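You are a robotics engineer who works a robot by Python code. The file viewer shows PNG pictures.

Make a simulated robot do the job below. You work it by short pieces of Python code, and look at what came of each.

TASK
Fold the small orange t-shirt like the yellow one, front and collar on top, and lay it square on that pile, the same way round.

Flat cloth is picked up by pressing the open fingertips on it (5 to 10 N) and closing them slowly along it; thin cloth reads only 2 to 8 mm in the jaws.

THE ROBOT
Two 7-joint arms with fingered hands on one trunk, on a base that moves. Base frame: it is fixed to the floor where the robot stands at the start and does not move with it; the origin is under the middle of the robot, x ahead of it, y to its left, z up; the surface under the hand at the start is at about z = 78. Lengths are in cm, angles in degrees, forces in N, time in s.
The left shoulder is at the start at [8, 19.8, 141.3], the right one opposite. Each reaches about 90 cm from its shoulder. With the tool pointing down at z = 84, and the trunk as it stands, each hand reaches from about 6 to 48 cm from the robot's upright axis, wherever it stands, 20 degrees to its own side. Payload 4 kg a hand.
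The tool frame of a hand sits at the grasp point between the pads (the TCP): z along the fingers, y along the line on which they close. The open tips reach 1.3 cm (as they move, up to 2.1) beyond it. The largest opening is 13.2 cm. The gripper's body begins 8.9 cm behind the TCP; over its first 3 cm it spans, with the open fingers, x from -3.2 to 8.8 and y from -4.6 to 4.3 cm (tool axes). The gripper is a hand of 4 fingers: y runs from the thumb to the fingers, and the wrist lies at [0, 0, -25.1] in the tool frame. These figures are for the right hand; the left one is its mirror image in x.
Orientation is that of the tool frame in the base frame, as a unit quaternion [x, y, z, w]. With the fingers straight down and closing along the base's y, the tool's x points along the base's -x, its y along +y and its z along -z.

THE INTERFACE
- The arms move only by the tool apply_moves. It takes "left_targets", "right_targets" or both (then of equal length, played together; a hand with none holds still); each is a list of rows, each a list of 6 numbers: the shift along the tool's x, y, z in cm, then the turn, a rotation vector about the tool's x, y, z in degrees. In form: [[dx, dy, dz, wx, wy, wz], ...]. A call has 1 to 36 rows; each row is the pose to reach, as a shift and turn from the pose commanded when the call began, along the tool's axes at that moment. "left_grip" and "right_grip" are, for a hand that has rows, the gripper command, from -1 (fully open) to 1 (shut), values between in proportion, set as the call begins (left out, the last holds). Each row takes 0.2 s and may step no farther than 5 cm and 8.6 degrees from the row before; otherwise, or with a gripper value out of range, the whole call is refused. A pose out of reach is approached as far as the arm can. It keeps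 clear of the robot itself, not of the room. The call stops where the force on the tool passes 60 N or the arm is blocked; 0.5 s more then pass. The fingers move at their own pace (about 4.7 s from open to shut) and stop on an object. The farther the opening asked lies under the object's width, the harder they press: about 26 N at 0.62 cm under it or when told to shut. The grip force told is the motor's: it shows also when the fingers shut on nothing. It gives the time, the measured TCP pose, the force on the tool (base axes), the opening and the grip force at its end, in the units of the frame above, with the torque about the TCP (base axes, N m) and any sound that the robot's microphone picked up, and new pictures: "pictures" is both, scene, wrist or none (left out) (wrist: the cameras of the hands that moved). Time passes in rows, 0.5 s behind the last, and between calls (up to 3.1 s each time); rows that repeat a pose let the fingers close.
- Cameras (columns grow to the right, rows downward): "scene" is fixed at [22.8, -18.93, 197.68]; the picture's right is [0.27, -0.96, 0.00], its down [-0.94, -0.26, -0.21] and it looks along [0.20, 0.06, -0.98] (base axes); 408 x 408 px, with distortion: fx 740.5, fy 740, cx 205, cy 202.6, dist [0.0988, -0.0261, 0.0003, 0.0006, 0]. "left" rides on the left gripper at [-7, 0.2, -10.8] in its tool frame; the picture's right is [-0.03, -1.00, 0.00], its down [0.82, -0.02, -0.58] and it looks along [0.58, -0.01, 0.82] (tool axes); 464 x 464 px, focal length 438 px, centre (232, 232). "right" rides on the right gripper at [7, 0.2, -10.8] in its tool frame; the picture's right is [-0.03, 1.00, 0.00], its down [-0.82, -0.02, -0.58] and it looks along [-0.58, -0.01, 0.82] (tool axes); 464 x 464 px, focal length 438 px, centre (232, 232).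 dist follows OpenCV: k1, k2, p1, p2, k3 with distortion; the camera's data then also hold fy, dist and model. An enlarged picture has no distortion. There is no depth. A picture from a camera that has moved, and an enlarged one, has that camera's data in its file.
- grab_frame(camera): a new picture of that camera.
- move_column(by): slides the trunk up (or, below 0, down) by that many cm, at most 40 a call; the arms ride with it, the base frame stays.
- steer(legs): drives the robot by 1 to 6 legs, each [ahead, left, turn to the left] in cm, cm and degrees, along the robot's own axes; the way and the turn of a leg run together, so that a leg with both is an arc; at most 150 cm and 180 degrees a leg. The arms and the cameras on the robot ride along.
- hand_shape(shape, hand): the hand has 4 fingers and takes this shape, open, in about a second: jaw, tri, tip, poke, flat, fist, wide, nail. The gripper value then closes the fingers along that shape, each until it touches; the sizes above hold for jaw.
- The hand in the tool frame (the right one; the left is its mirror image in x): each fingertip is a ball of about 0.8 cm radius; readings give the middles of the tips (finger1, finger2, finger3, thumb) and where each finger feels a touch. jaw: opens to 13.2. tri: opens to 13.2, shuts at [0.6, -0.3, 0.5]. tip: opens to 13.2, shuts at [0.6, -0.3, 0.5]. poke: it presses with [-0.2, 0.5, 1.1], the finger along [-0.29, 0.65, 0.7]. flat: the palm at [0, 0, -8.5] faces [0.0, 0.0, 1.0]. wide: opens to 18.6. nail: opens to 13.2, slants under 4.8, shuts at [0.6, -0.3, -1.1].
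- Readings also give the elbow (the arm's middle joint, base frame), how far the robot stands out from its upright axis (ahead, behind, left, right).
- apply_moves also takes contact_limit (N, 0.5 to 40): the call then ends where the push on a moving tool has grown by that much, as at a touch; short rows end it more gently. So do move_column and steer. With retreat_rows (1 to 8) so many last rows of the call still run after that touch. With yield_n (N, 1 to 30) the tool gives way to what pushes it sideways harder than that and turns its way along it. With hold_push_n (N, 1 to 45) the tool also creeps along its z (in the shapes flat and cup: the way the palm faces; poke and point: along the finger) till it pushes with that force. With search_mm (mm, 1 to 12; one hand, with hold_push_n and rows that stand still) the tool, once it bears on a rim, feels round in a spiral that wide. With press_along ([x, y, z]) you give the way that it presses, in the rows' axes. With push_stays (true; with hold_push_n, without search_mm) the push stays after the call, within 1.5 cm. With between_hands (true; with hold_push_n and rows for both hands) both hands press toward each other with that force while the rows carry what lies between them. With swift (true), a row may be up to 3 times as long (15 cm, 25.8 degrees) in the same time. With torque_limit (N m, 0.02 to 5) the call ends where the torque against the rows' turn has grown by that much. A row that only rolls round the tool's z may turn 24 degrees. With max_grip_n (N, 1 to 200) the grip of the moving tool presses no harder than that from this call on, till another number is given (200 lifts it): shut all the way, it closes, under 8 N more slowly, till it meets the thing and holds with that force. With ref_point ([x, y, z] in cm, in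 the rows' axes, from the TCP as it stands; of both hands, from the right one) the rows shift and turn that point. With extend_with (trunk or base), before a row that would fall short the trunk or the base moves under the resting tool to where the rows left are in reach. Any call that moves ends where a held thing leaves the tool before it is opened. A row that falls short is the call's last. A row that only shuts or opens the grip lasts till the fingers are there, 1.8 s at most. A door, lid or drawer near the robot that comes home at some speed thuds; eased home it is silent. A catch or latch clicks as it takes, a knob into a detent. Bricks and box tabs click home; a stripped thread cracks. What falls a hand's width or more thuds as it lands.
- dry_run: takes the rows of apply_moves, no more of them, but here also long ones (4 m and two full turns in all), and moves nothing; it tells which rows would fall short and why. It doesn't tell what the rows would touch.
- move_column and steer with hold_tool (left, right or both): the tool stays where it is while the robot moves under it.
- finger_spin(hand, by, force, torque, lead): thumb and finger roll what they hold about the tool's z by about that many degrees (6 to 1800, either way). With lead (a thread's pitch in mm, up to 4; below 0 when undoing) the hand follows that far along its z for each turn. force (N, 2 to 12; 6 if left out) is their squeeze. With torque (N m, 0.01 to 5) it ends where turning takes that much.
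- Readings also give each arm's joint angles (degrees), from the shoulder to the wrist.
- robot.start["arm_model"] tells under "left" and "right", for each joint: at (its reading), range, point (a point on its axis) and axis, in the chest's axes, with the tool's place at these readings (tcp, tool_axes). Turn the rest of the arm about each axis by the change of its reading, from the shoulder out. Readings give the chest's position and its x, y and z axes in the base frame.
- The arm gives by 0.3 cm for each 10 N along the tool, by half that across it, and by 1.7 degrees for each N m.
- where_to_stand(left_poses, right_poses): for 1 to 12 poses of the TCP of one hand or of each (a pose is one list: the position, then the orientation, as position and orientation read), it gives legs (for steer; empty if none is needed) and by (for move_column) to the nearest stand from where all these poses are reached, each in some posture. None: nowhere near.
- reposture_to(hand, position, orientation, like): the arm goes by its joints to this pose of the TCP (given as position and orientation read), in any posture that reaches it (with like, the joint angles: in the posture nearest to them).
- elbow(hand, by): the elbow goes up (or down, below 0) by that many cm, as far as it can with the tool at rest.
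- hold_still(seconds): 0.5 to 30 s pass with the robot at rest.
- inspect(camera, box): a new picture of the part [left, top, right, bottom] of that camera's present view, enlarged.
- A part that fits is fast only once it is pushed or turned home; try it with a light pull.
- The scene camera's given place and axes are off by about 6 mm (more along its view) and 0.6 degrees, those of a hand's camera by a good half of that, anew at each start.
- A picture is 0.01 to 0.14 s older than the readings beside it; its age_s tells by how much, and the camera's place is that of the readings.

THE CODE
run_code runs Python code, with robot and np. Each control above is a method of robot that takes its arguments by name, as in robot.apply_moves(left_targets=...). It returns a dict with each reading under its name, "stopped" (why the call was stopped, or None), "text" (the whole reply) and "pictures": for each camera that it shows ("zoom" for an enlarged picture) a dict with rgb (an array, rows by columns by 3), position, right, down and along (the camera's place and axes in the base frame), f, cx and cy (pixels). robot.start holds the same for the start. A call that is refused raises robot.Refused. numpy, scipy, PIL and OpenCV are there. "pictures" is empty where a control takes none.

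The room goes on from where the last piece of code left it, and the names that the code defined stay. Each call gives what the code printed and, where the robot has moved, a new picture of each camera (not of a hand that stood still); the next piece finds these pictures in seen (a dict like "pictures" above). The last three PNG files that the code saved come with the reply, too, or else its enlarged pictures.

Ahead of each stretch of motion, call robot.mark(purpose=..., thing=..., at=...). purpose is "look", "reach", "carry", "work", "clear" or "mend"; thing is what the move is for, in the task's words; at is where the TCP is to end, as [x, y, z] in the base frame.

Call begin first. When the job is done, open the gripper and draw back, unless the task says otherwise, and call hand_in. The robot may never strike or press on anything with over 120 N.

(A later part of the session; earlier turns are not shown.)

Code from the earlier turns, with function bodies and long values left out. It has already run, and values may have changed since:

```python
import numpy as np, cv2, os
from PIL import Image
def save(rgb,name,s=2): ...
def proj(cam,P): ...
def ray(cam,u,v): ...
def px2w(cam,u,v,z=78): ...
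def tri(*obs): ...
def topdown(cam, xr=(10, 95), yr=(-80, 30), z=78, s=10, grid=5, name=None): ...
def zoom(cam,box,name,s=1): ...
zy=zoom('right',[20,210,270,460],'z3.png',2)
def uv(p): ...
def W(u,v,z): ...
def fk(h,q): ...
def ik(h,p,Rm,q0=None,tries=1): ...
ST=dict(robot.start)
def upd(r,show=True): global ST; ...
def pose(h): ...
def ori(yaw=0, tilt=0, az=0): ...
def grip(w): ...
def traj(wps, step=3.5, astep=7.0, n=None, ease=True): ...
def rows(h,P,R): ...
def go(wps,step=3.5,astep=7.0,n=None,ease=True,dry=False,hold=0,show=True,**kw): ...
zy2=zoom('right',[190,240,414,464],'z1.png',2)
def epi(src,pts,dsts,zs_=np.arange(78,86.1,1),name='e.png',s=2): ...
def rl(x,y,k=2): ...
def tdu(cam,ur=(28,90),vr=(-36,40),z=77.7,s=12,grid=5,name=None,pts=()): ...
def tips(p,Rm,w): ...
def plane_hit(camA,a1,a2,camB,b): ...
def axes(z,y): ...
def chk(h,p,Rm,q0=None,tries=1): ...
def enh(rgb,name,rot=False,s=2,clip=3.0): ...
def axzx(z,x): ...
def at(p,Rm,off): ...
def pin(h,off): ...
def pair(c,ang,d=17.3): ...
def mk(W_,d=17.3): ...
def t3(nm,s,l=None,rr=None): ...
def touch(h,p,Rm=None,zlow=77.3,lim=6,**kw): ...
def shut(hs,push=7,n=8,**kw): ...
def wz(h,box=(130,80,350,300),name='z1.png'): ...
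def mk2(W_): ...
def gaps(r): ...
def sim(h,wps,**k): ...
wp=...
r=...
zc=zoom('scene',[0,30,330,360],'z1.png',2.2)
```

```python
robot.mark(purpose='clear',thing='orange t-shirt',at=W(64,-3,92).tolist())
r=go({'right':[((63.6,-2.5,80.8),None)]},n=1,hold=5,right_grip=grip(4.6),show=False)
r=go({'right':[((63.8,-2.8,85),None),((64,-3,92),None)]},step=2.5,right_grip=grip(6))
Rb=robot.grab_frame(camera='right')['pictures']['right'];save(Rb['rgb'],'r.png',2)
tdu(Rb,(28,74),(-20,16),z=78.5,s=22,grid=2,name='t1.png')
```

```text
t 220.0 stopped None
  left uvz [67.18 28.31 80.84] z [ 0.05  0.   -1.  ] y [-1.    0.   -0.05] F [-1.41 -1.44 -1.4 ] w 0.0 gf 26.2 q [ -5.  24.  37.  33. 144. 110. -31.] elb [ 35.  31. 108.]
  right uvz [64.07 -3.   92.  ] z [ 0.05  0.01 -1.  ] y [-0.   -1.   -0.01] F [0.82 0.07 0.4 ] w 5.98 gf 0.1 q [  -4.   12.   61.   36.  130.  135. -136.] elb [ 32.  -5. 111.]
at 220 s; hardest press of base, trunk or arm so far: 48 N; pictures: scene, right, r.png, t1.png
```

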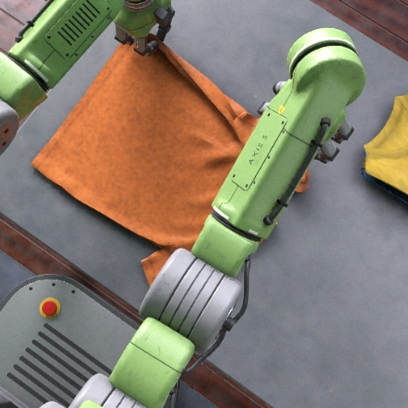

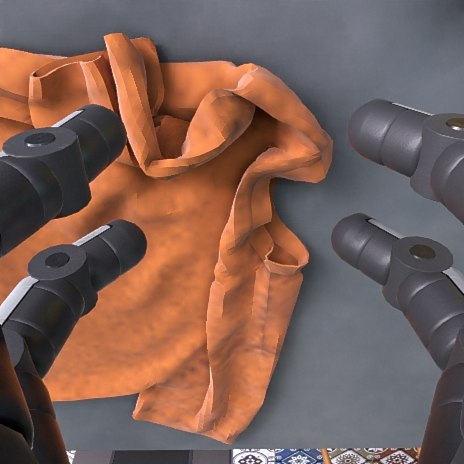

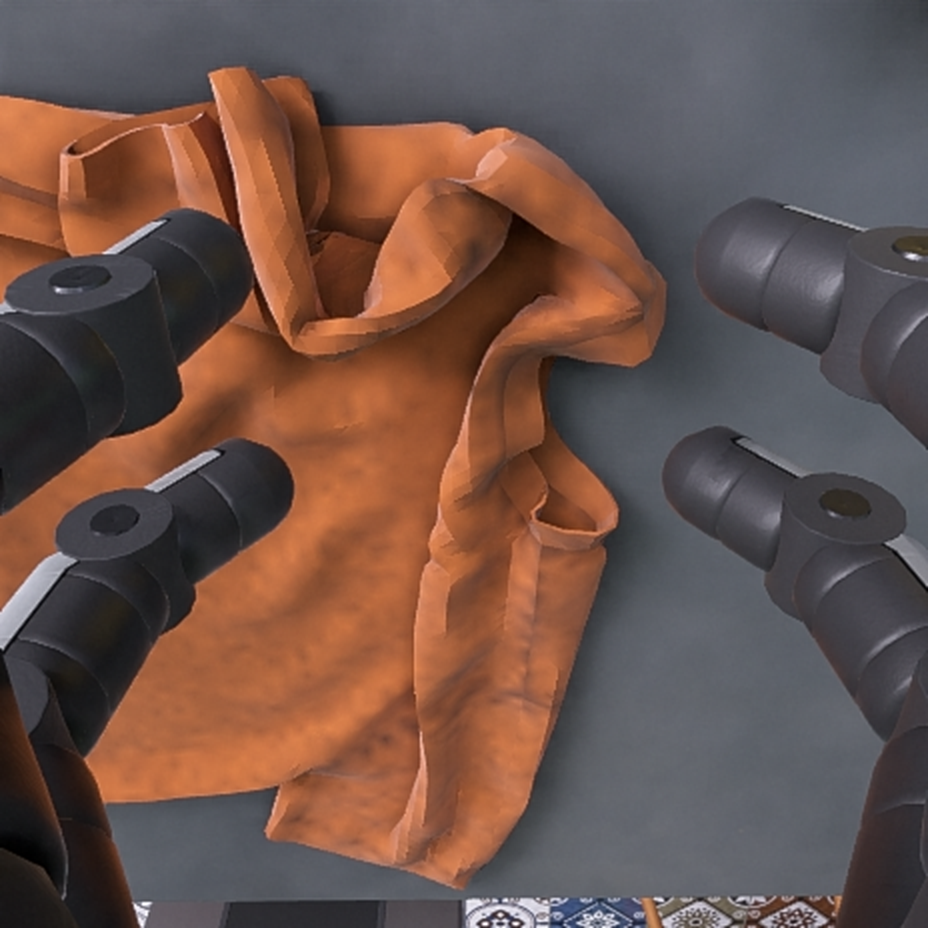

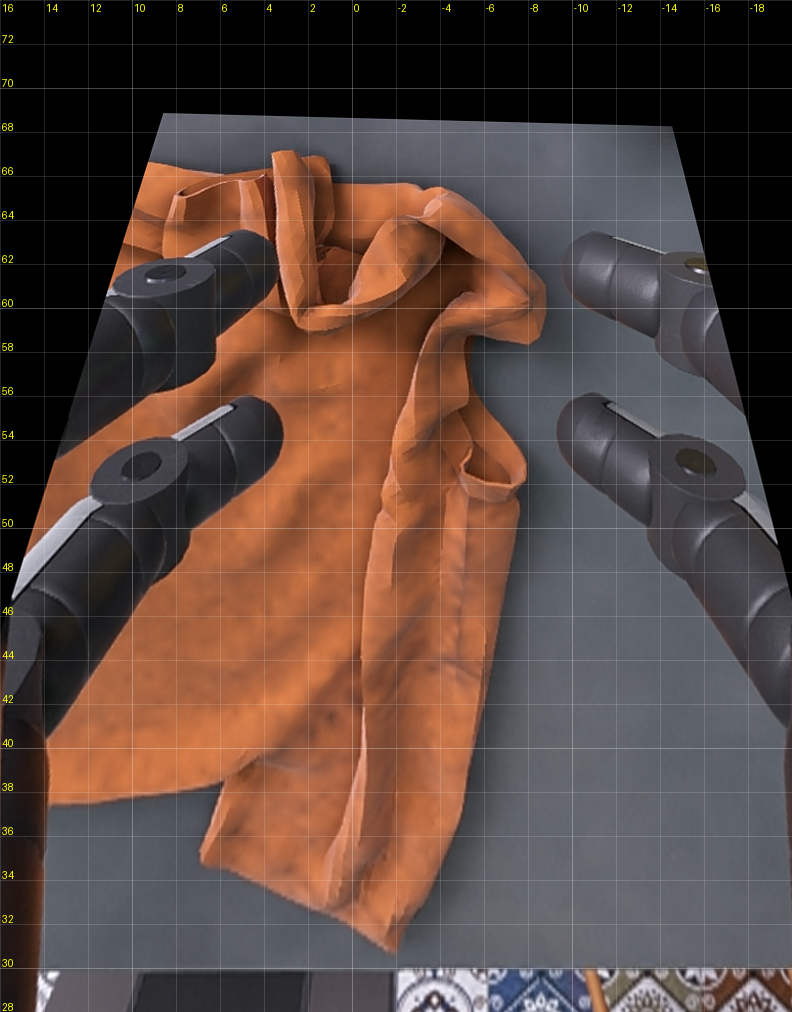

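```python
zA=zoom('right',[0,0,260,260],'z1.png',2)
robot.mark(purpose='reach',thing='orange t-shirt',at=W(64.5,2.3,81).tolist())
r=go({'right':[((65,2.2,86.5),ori(180,0,0))]},step=2.5,right_grip=grip(3.2))
zB=zoom('right',[70,0,400,330],'z2.png',2)
```

```text
t 224.8 stopped None
  left uvz [67.17 28.32 80.85] z [ 0.05  0.   -1.  ] y [-1.    0.   -0.05] F [-0.68 -1.4  -1.6 ] w 0.0 gf 26.5 q [ -5.  24.  37.  33. 144. 110. -31.] elb [ 35.  31. 108.]
  right uvz [64.97  2.29 86.43] z [-0.01 -0.01 -1.  ] y [-0.   -1.    0.01] F [ 1.11 -0.15  1.8 ] w 2.9 gf 0.0 q [ -10.   22.   46.   33.  135.  126. -124.] elb [ 35.  -3. 110.]
at 225 s; hardest press of base, trunk or arm so far: 48 N; pictures: scene, right, z1.png, z2.png
```

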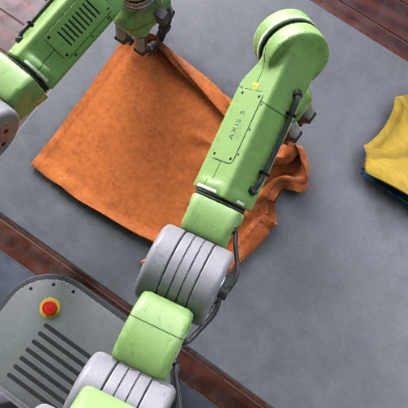

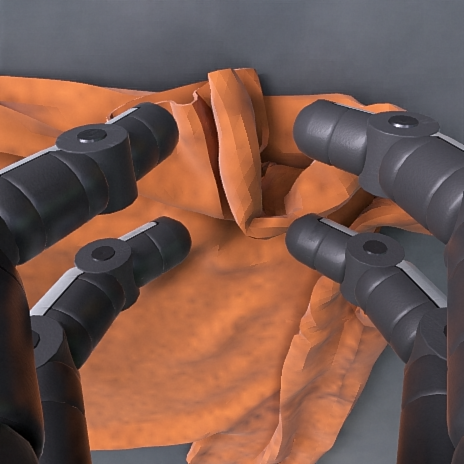

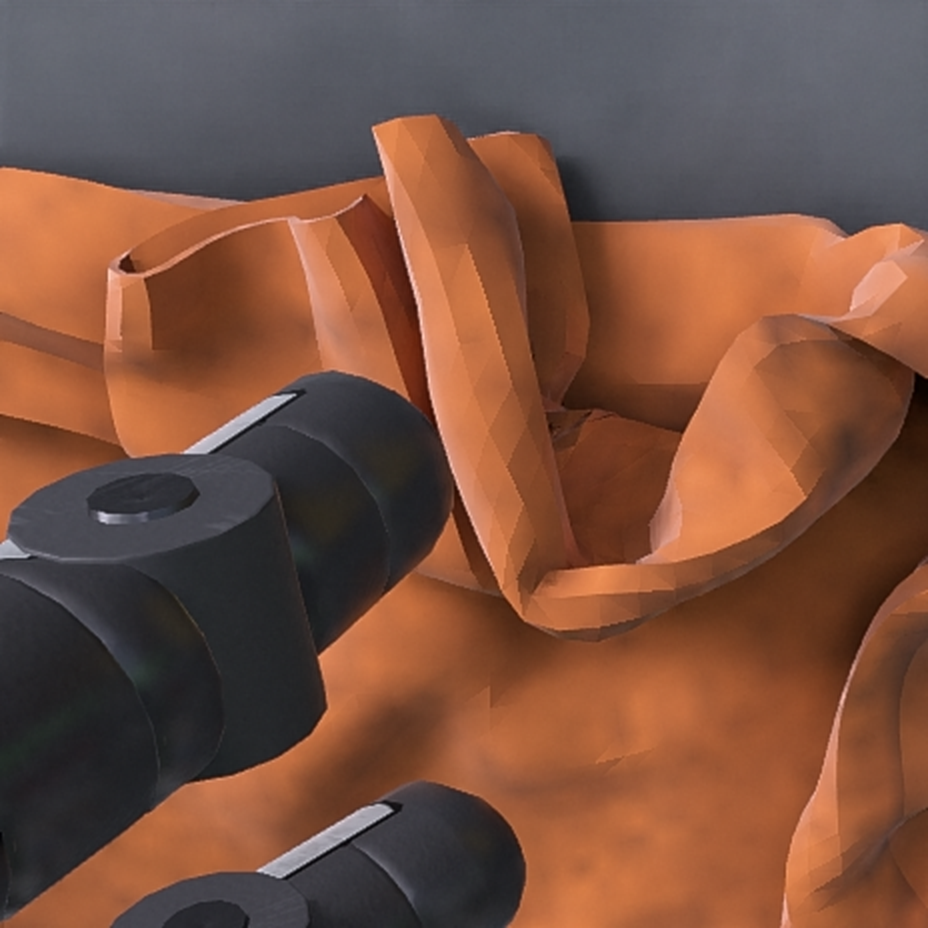

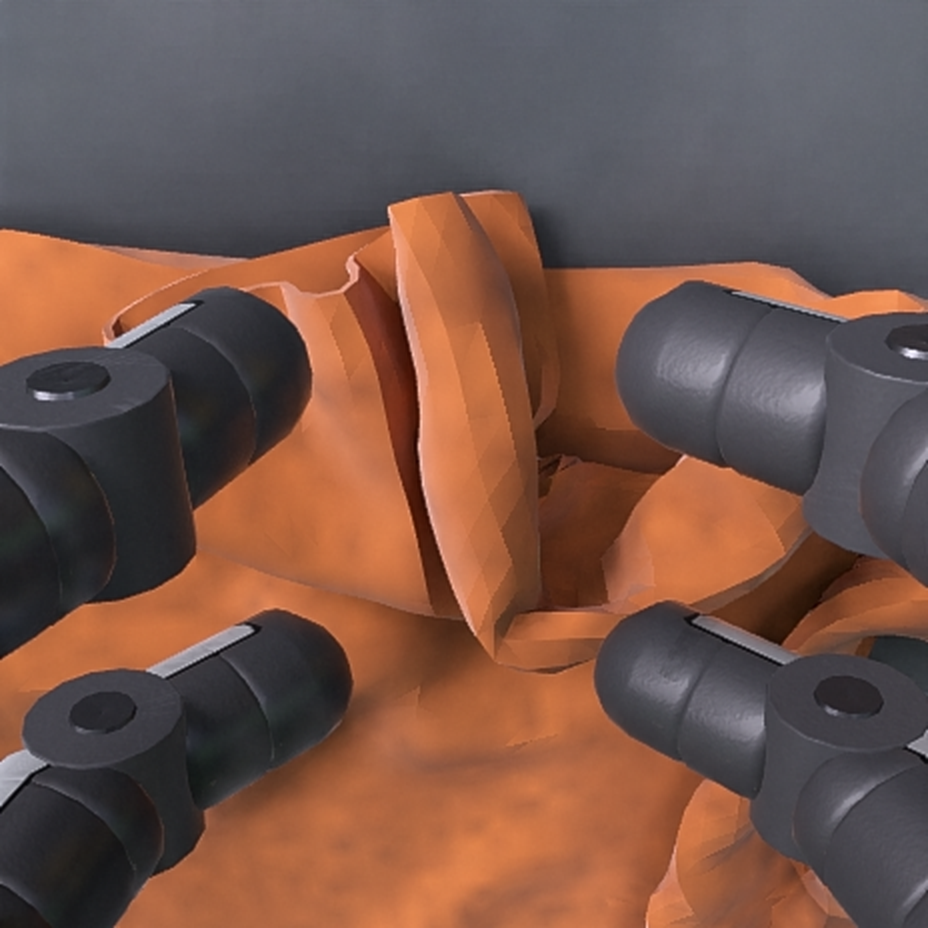

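```python
for nm,a,b in [('roll end L',(373,126),(388,208)),('roll end R',(437,116),(453,193)),('lower corner',(548,138),(524,193)),('pleat',(363,196),(352,255)),('pleat2',(290,218),(282,283)),('elbow',(525,620),(495,660)),('mid',(470,240),(480,325)),('left',(108,270),(103,335))]:
    p,e=tri((zA,a[0]/2,a[1]/2),(zB,b[0]/2,b[1]/2));print(nm,uv(p),e)
```

```text
roll end L [67.38  3.02 80.8 ] [0.01, 0.01]
roll end R [67.48  2.18 80.63] [0.02, 0.02]
lower corner [66.85  1.13 78.43] [0.02, 0.02]
pleat [66.33  3.67 79.48] [0.04, 0.04]
pleat2 [66.12  4.65 79.92] [0.02, 0.02]
elbow [60.63  1.73 81.62] [0.02, 0.02]
mid [66.    1.84 81.35] [0.03, 0.03]
left [65.57  7.23 80.31] [0.03, 0.03]
at 225 s; hardest press of base, trunk or arm so far: 48 N; pictures: none, as the robot has not moved
```

```python
r=go({'right':[((64.3,2.3,82.5),None)]},step=2,show=False)
r=go({'right':[((64.3,2.3,80.3),None)]},step=0.6,ease=False,contact_limit=6)
r=upd(robot.apply_moves(right_targets=[[0]*6]*6,right_grip=1));gaps(r)
zB=zoom('right',[70,0,400,330],'z2.png',2)
```

```text
t 230.7 stopped None
  left uvz [67.17 28.32 80.85] z [ 0.05  0.   -1.  ] y [-1.    0.   -0.05] F [-0.46 -1.43 -1.5 ] w 0.0 gf 25.5 q [ -5.  24.  37.  33. 144. 110. -31.] elb [ 35.  31. 108.]
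  right uvz [64.34  2.31 80.34] z [-0.01 -0.   -1.  ] y [-0. -1.  0.] F [0.73 0.04 2.3 ] w 3.08 gf 0.1 q [ -10.   22.   38.   35.  141.  115. -118.] elb [ 34.  -3. 107.]
t 233.5 stopped None
  left uvz [67.17 28.32 80.85] z [ 0.05  0.   -1.  ] y [-1.    0.   -0.05] F [-0.65 -1.49 -1.5 ] w 0.0 gf 26.3 q [ -5.  24.  37.  33. 144. 110. -31.] elb [ 35.  31. 108.]
  right uvz [64.31  2.31 80.33] z [-0.01 -0.   -1.  ] y [-0. -1.  0.] F [1.45 0.08 2.5 ] w 0.0 gf 26.2 q [ -10.   22.   38.   35.  141.  115. -118.] elb [ 34.  -3. 107.]
left gaps [1.6  1.51]
right gaps [1.26 1.62]
at 234 s; hardest press of base, trunk or arm so far: 48 N; pictures: scene, right, z2.png
```

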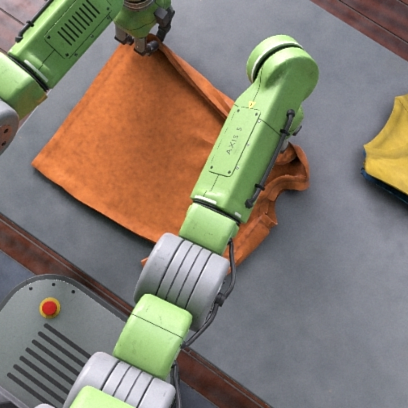

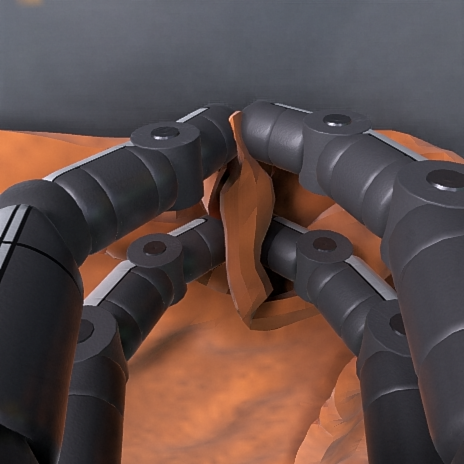

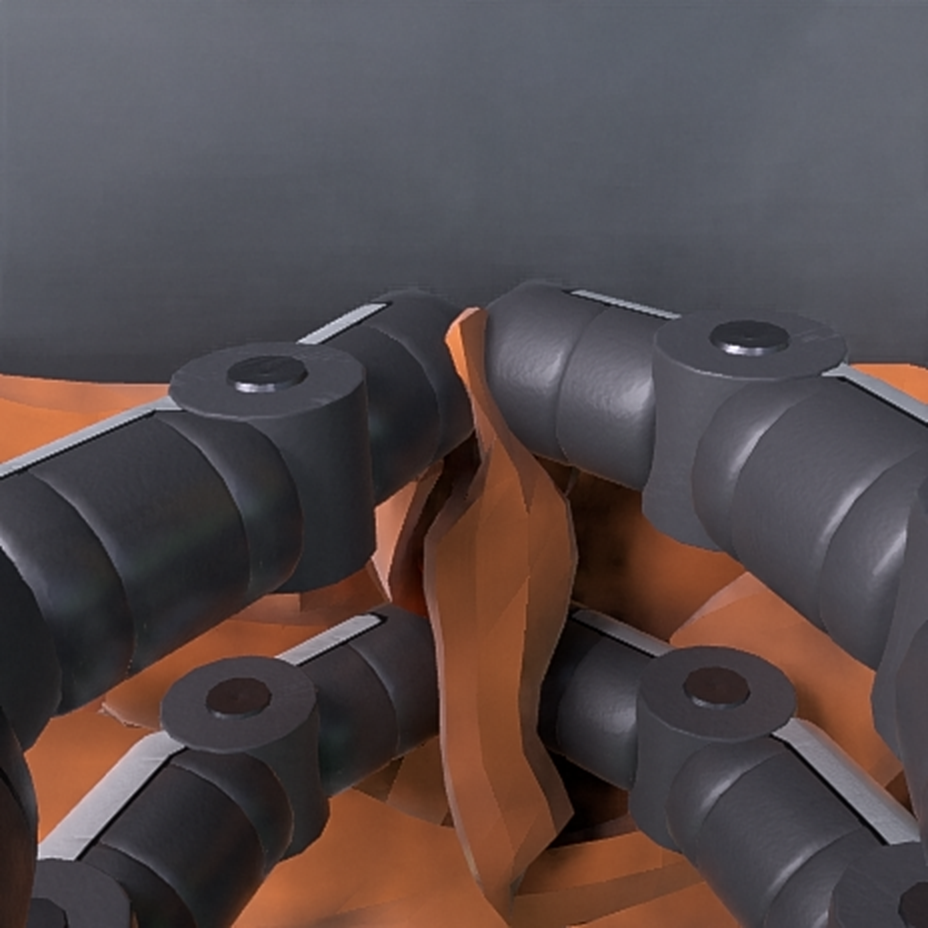

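```python
robot.mark(purpose='work',thing='orange t-shirt',at=W(76.5,-2.5,81).tolist())
wp={'right':[((66.5,2,85),ori(180,6,0)),((73,1,86),ori(182,16,0)),((76,-1,83.5),ori(187,19,0)),((76.3,-2.8,81.3),ori(190,19,0))]}
sim('right',wp['right'])
r=go(wp,dry=True)
if 'every row' in r['text']:
    r=go(wp,step=1.8);gaps(r)
    Rb=robot.grab_frame(camera='right')['pictures']['right'];save(Rb['rgb'],'r.png',2)
    zc=zoom('scene',[20,10,380,370],'z1.png',2.2)
    tdu(zc,(26,84),(-18,38),z=78.2,s=17,grid=2,name='t1.png')
```

```text
right [66.5  2.  85. ] maxerr 0.0 end 0.0 q [ -10.   19.   43.   39.  140.  117. -120.] elbow [ 34.  -3. 108.] wrist [ 64.   2. 110.]
right [73.  1. 86.] maxerr 0.0 end 0.0 q [  -8.   26.   35.   39.  146.  101. -115.] elbow [ 36.  -3. 108.] wrist [ 66.   1. 110.]
right [76.  -1.  83.5] maxerr 0.0 end 0.0 q [  -6.   33.   27.   35.  152.   89. -117.] elbow [ 37.  -4. 109.] wrist [ 68.  -1. 107.]
right [76.3 -2.8 81.3] maxerr 0.0 end 0.0 q [  -4.   35.   23.   32.  154.   84. -120.] elbow [ 38.  -5. 109.] wrist [ 68.  -3. 105.]
7 rows: every row is in reach
right fingertips at the last pose, as now bent (base frame): [[73.0, -28.5, 81.4], [69.6, -28.0, 80.1], [69.9, -26.5, 80.0], [73.2, -27.2, 81.3]]
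t 237.2 stopped None
  left uvz [67.22 28.12 80.87] z [ 0.05 -0.   -1.  ] y [-1.    0.   -0.05] F [ 0.89 -6.89 -1.7 ] w 0.0 gf 25.9 q [ -5.  24.  37.  33. 144. 110. -31.] elb [ 35.  31. 108.]
  right uvz [76.31 -2.56 81.22] z [ 0.32  0.01 -0.95] y [ 0.16 -0.99  0.05] F [0.54 6.43 3.1 ] w 0.0 gf 25.9 q [  -4.   34.   23.   33.  154.   85. -120.] elb [ 37.  -5. 108.]
left gaps [1.6  1.51]
right gaps [1.26 1.62]
at 237 s; hardest press of base, trunk or arm so far: 48 N; pictures: scene, right, r.png, z1.png, t1.png
```

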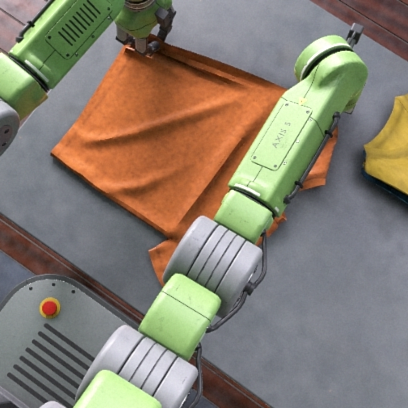

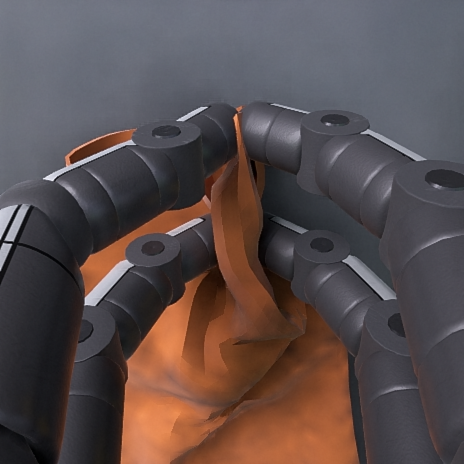

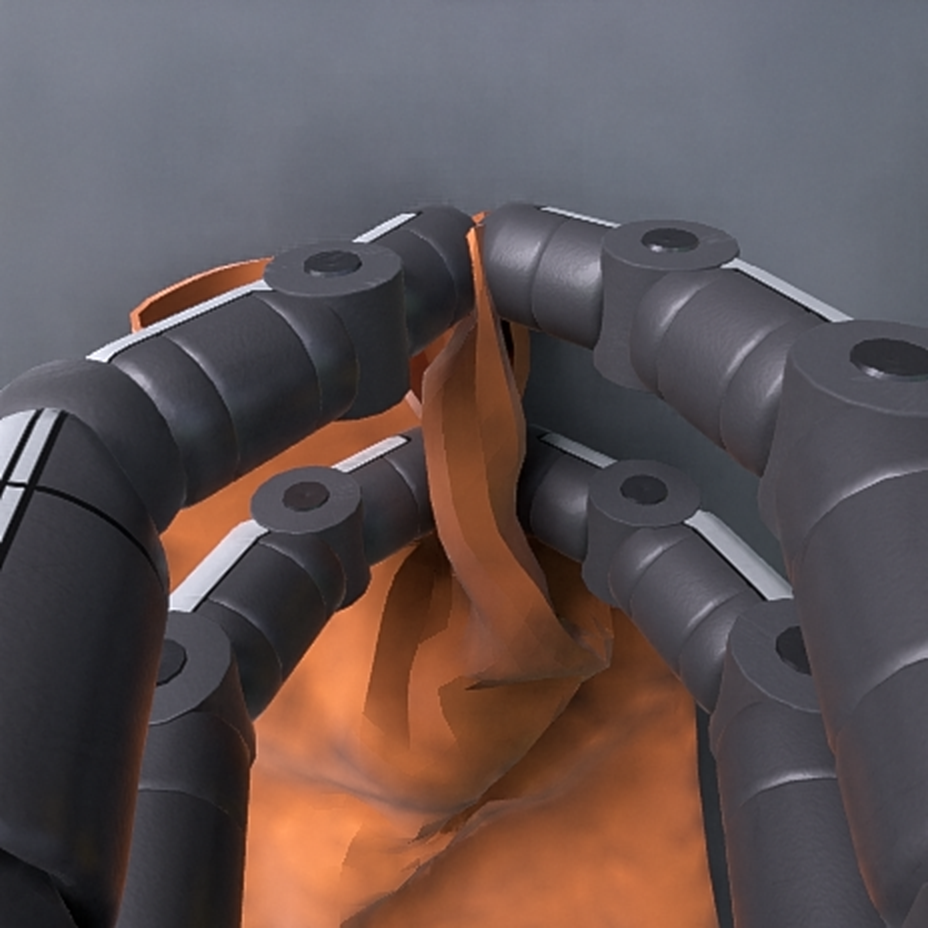

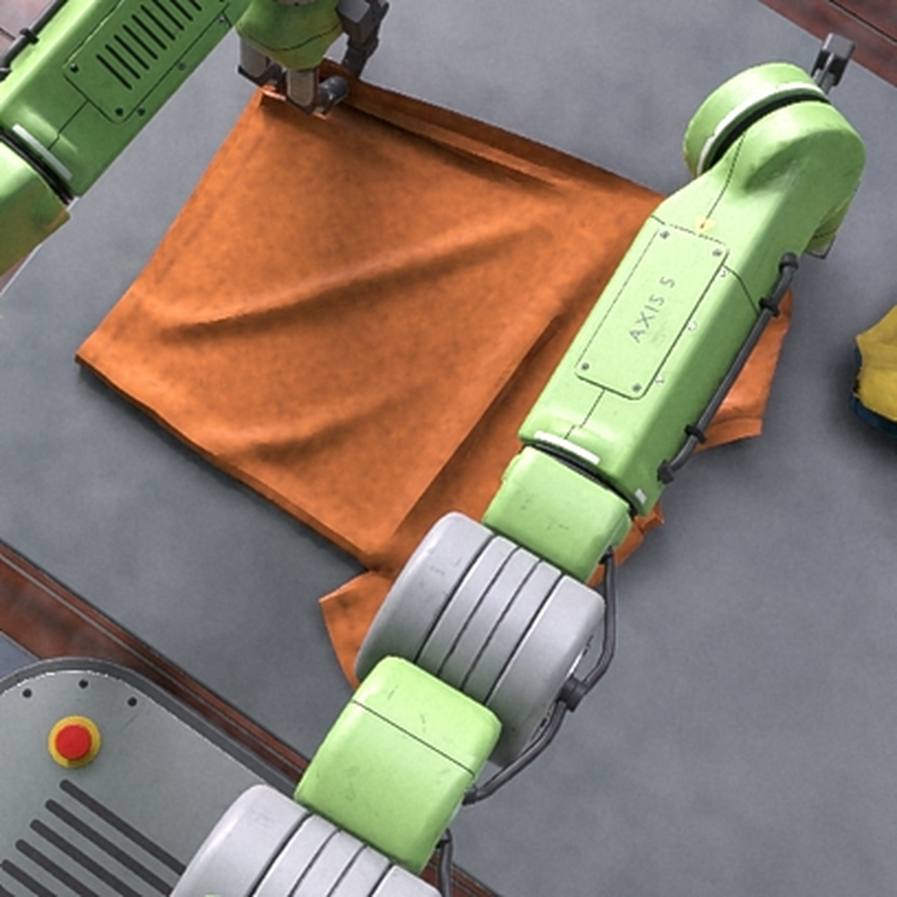

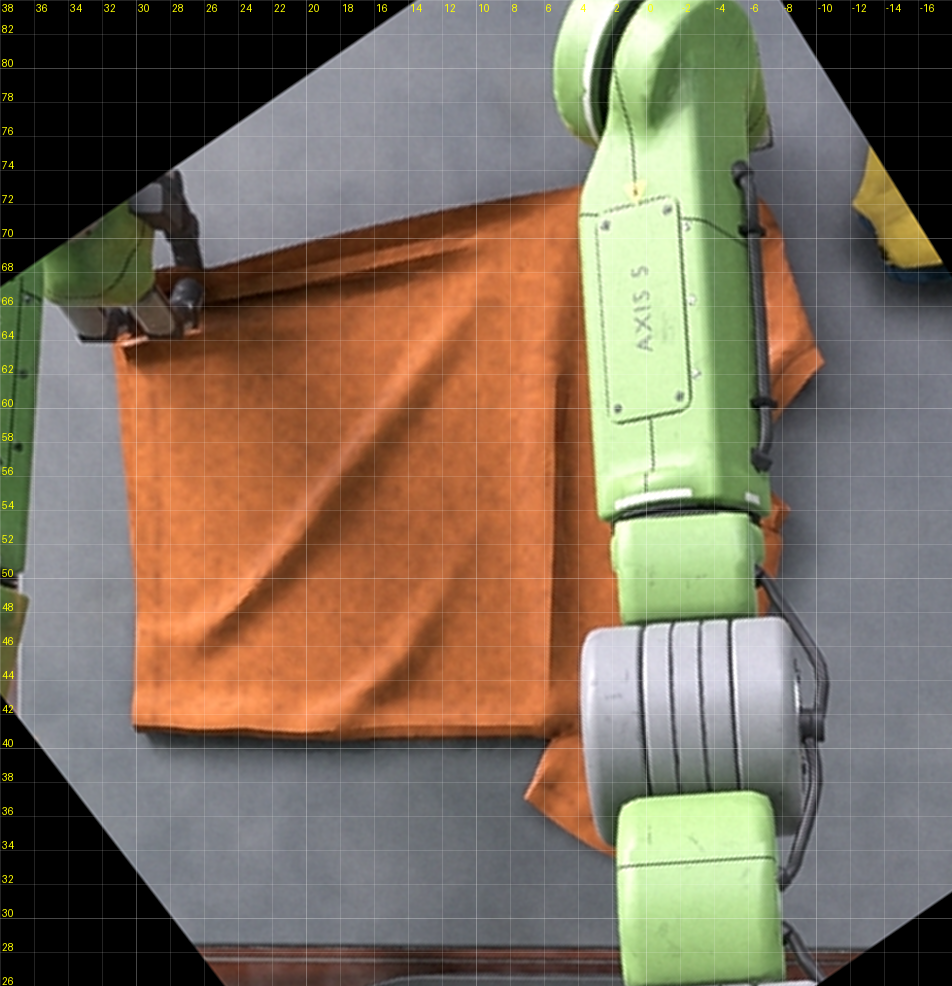

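```python
robot.mark(purpose='work',thing='orange t-shirt',at=W(71,28.8,81).tolist())
r=go({'right':[((76,-1.8,80.8),None)]},n=2,hold=5,right_grip=grip(4.2),show=False)
wp={'right':[((75.5,-2,85),None),((73,-2,90),ori(180,12,0))],'left':[((69,28.6,81.2),ori(90,6,0)),((70.8,28.9,81),ori(90,8,0))]}
r=go(wp,step=2);gaps(r)
Rb=robot.grab_frame(camera='right')['pictures']['right'];save(Rb['rgb'],'r.png',2)
zc=zoom('scene',[20,10,380,370],'z1.png',2.2)
a=tdu(zc,(26,84),(-18,38),z=78.2,s=15,grid=2);b=tdu(Rb,(26,84),(-18,38),z=78.4,s=15,grid=2)
o=Image.new('RGB',(a.width*2,a.height));o.paste(a,(0,0));o.paste(b,(a.width,0));o.save('t1.png');os.remove('z1.png')
```

```text
t 240.4 stopped None
  left uvz [70.78 28.88 80.99] z [ 0.14  0.   -0.99] y [-0.99 -0.   -0.14] F [-1.48 -0.93 -1.6 ] w 0.0 gf 26.2 q [ -4.  29.  31.  32. 148. 101. -27.] elb [ 36.  31. 108.]
  right uvz [72.99 -2.01 89.98] z [ 0.21  0.   -0.98] y [ 0. -1. -0.] F [ 0.73 -0.28  0.9 ] w 4.31 gf 0.1 q [  -5.   29.   39.   36.  142.  112. -122.] elb [ 37.  -5. 111.]
left gaps [1.6  1.51]
right gaps [5.78 5.89]
at 240 s; hardest press of base, trunk or arm so far: 48 N; pictures: scene, right, left, r.png, t1.png
```

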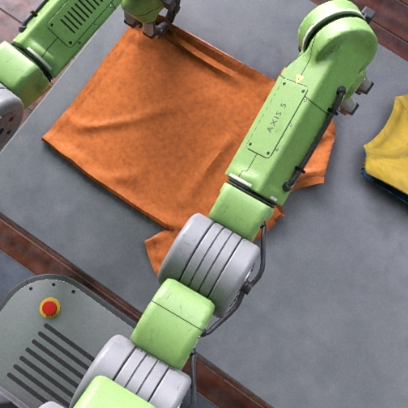

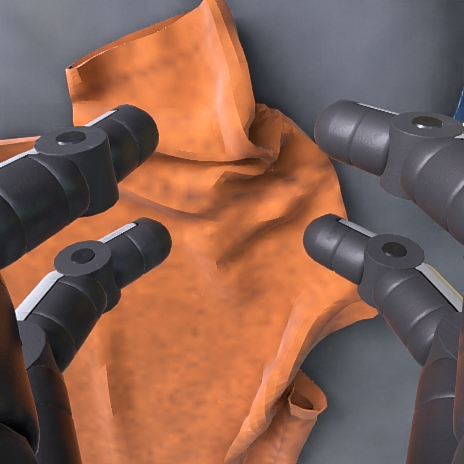

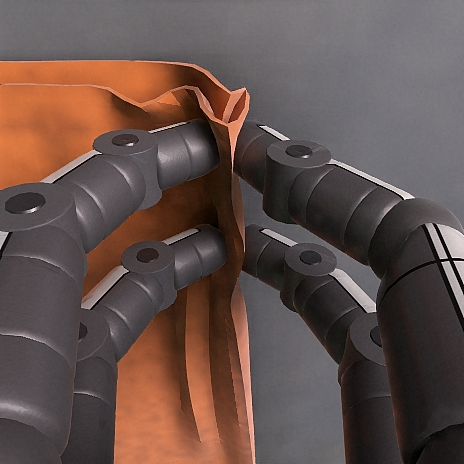

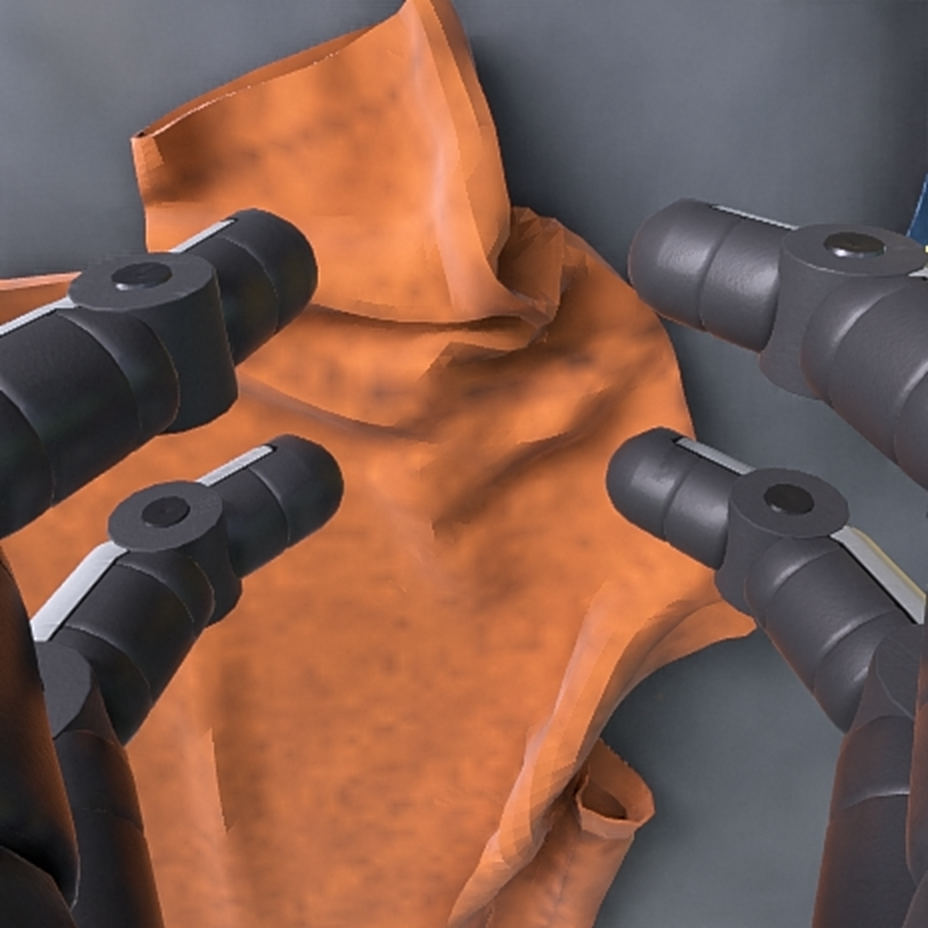

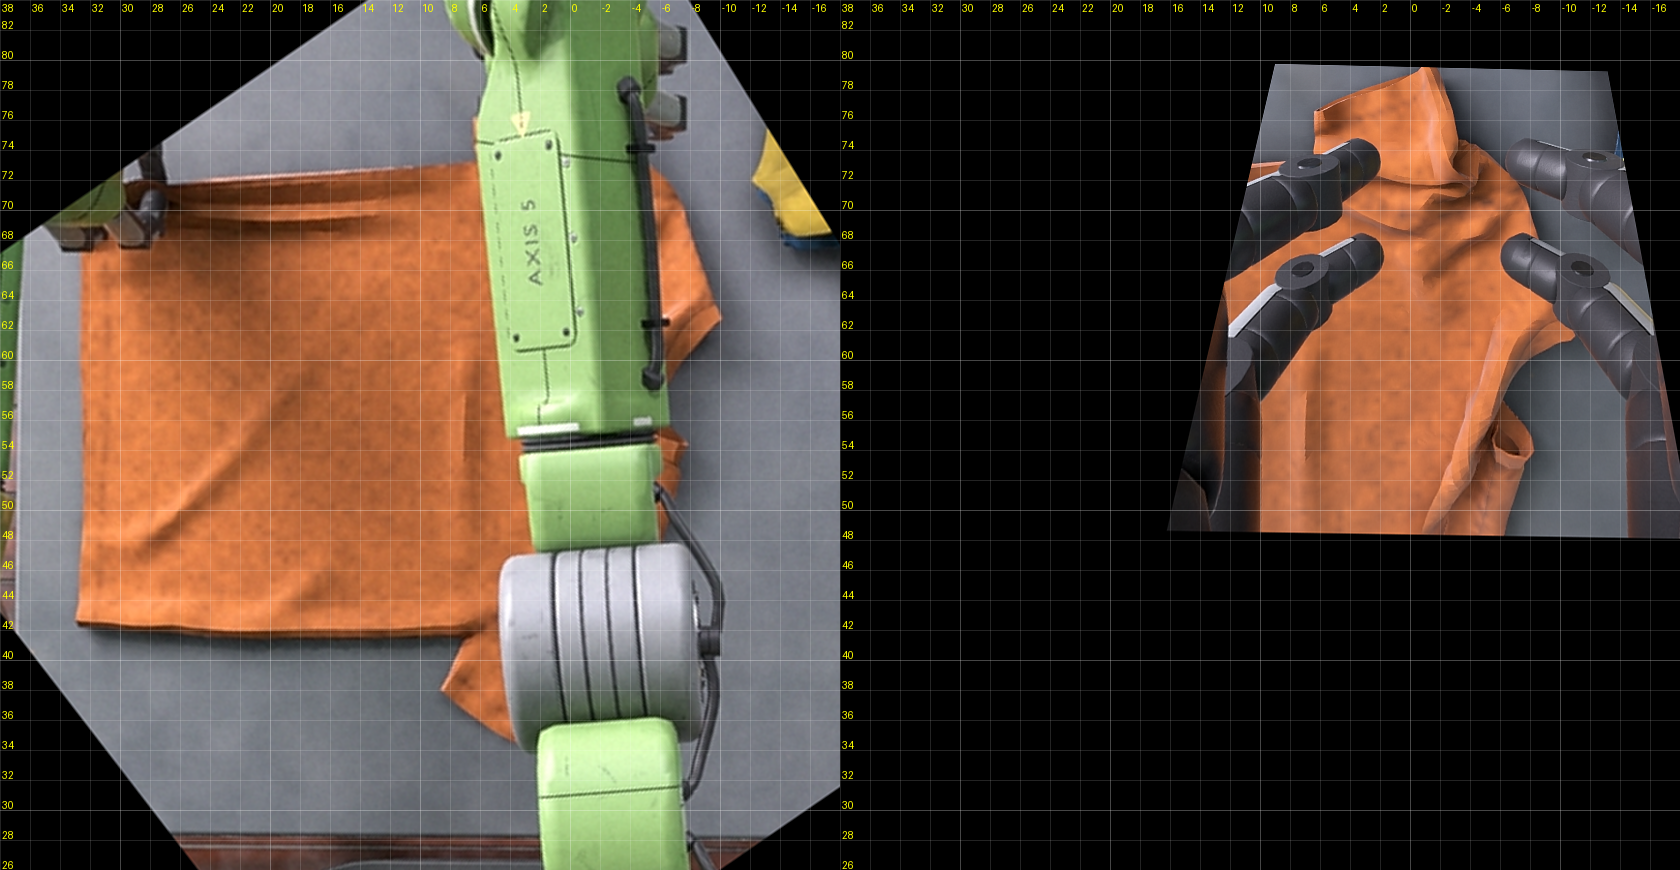

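```python
zsy2=zoom('scene',[330,85,408,215],'z1.png',2)
tdu(zsy2,(62,88),(-30,-6),z=80.8,s=34,grid=1,name='t1.png')
a=tdu(zy,(62,90),(-38,-8),z=81.2,s=26,grid=2);b=tdu(zy2,(62,90),(-38,-8),z=81.2,s=26,grid=2)
o=Image.new('RGB',(a.width*2,a.height));o.paste(a,(0,0));o.paste(b,(a.width,0));o.save('t2.png');os.remove('z1.png')
```

```text
at 240 s; hardest press of base, trunk or arm so far: 48 N; pictures: t1.png, t2.png
```

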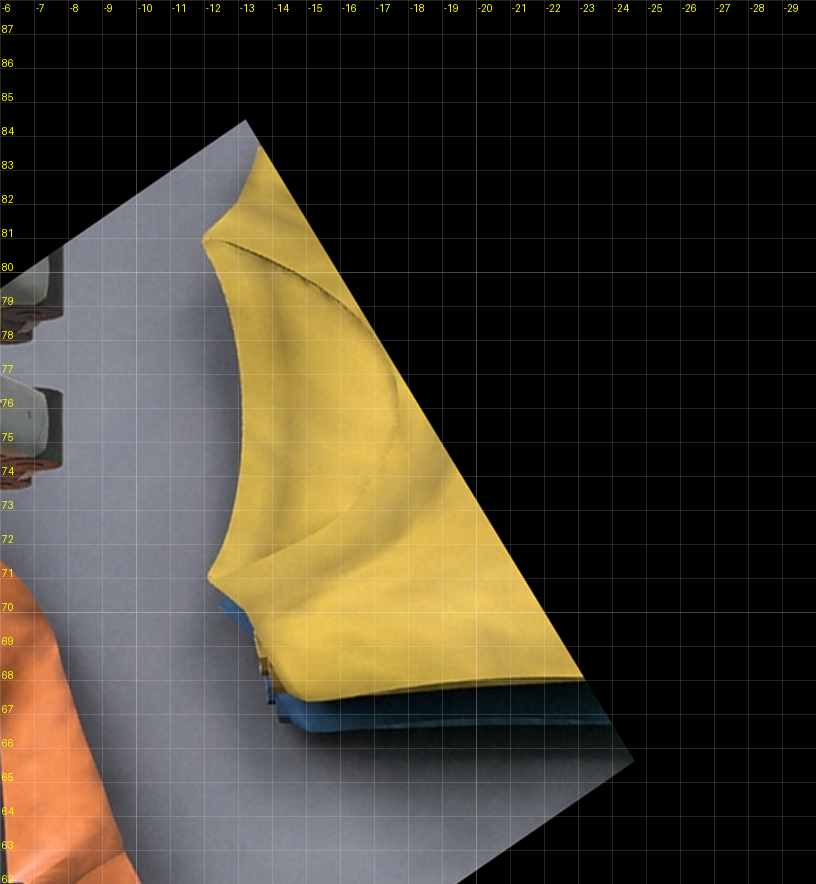

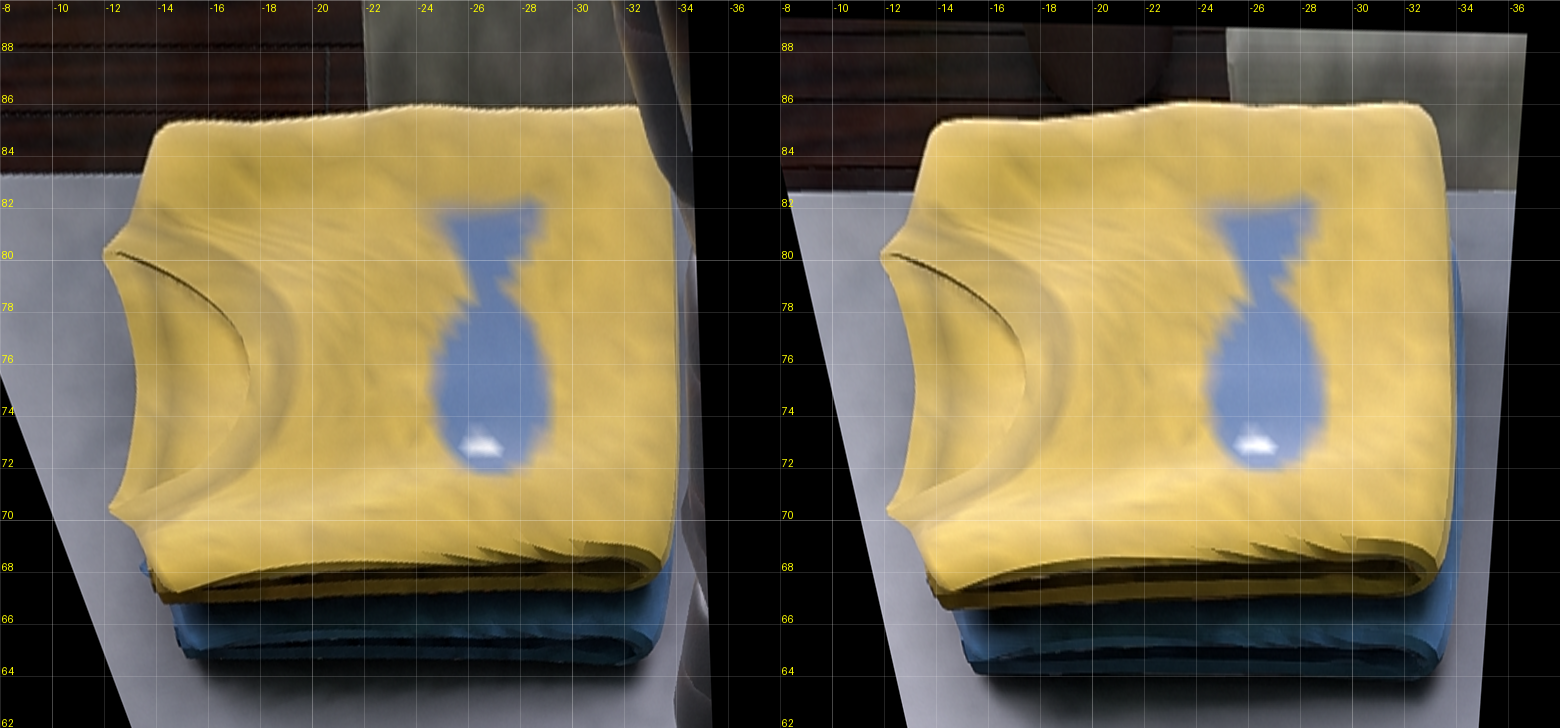

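```python
for ch in [(3.8,13,120),(7.3,13,122),(7.3,13,128.4)]:
    print(ch)
    sim('right',[((76,1,86),ori(125,8,10)),((77.3,1,79.5),ori(112,3,22)),((68,0,92),ori(90,15,0)),((53,0,82),ori(75,35,0))],chest=ch)
sim('left',[((70.8,28.9,81),ori(90,8,0)),((62,28.9,81),ori(90,40,0))],chest=(7.3,13,122))
```

```text
(3.8, 13, 120)
right [76.  1. 86.] maxerr 0.0 end 0.0 q [ -7.  54.  19.  28. 143. 114. -66.] elbow [ 42.  -3. 109.] wrist [ 73.   0. 111.]
right [77.3  1.  79.5] maxerr 1.5 end 1.5 q [ -6.  77. -12.  19. 153.  94. -44.] elbow [ 44.  -3. 112.] wrist [ 74.   0. 105.]
right [68.  0. 92.] maxerr 0.0 end 0.0 q [ -8.  27.  35.  67. 116. 150. -55.] elbow [ 36.  -3. 100.] wrist [ 61.   0. 116.]
right [53.  0. 82.] maxerr 0.0 end 0.0 q [-14. -14.  20. 121. 135. 113. -11.] elbow [13. -6. 87.] wrist [ 39.  -0. 103.]
(7.3, 13, 122)
right [76.  1. 86.] maxerr 0.0 end 0.0 q [ -7.  39.  31.  36. 139. 120. -69.] elbow [ 42.  -3. 106.] wrist [ 73.   0. 111.]
right [77.3  1.  79.5] maxerr 0.0 end 0.0 q [ -7.  58.   6.  24. 149. 103. -47.] elbow [ 46.  -3. 109.] wrist [ 76.   1. 105.]
right [68.  0. 92.] maxerr 0.0 end 0.0 q [ -8.  11.  54.  60. 122. 143. -49.] elbow [ 35.  -4. 102.] wrist [ 61.   0. 116.]
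right [53.  0. 82.] maxerr 0.0 end 0.0 q [-16. -31.  34. 115. 139. 102.  -3.] elbow [11. -8. 91.] wrist [ 39.  -0. 103.]
(7.3, 13, 128.4)
right [76.  1. 86.] maxerr 0.0 end 0.0 q [ -7.  39.  23.  34. 146. 108. -63.] elbow [ 42.  -3. 111.] wrist [ 73.   0. 111.]
right [77.3  1.  79.5] maxerr 0.9 end 0.9 q [ -7.  69. -12.  19. 156.  85. -40.] elbow [ 47.  -3. 116.] wrist [ 75.   0. 105.]
right [68.  0. 92.] maxerr 11.9 end 11.9 q [ -8.  94. -24.   4. 152.  87. -16.] elbow [ 49.  -2. 127.] wrist [ 77.   2. 115.]
right [53.  0. 82.] maxerr 25.6 end 25.6 q [-28.  71. -24.   4. 126.  61.  58.] elbow [ 42.   8. 114.] wrist [61. 18. 92.]
left [70.8 28.9 81. ] maxerr 0.0 end 0.0 q [ -4.  17.  48.  38. 140. 117. -35.] elbow [ 37.  31. 102.] wrist [ 67.  29. 106.]
left [62.  28.9 81. ] maxerr 0.0 end 0.0 q [ -7. -30.  51.  89. 151.  84. -17.] elbow [16. 33. 93.] wrist [ 46.  29. 100.]
at 240 s; hardest press of base, trunk or arm so far: 48 N; pictures: none, as the robot has not moved
```

```python
robot.mark(purpose='reach',thing='orange t-shirt',at=W(77.3,1,79.5).tolist())
r=upd(robot.steer(legs=[[3.5,0,0]],hold_tool='left'),False)
if not r['stopped']: r=upd(robot.move_column(by=-4.5,hold_tool='left'),False)
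print(r['stopped'],uv(ST['chest position']))
wp={'right':[((77,1.2,85),ori(113,3,22))]}
r=go(wp,dry=True)
if 'every row' in r['text']:
    r=go(wp,right_grip=grip(4.6),astep=8)
    Rb=robot.grab_frame(camera='right')['pictures']['right'];save(Rb['rgb'],'r.png',2)
    tdu(Rb,(66,86),(-8,12),z=78.3,s=45,grid=1,name='t1.png',pts=tips((77.2,1.2,79),ori(113),4.6))
```

```text
None [  7.67  12.96 124.23]
12 rows: every row is in reach
right fingertips at the last pose, as now bent (base frame): [[70.5, -25.9, 84.3], [70.2, -22.3, 84.3], [76.0, -21.9, 84.6], [76.3, -25.5, 84.6]]
t 245.7 stopped None
  left uvz [70.64 28.84 81.02] z [ 0.14  0.   -0.99] y [-0.99 -0.   -0.14] F [-0.61 -1.9  -1.7 ] w 0.0 gf 26.0 q [ -4.  16.  44.  42. 141. 116. -34.] elb [ 36.  31. 103.]
  right uvz [77.07  1.26 84.92] z [ 0.05  0.02 -1.  ] y [-0.92 -0.39 -0.05] F [0.73 0.04 2.5 ] w 4.66 gf 0.0 q [ -7.  51.  16.  30. 143. 114. -53.] elb [ 45.  -3. 110.]
at 246 s; hardest press of base, trunk or arm so far: 48 N; pictures: scene, right, r.png, t1.png
```

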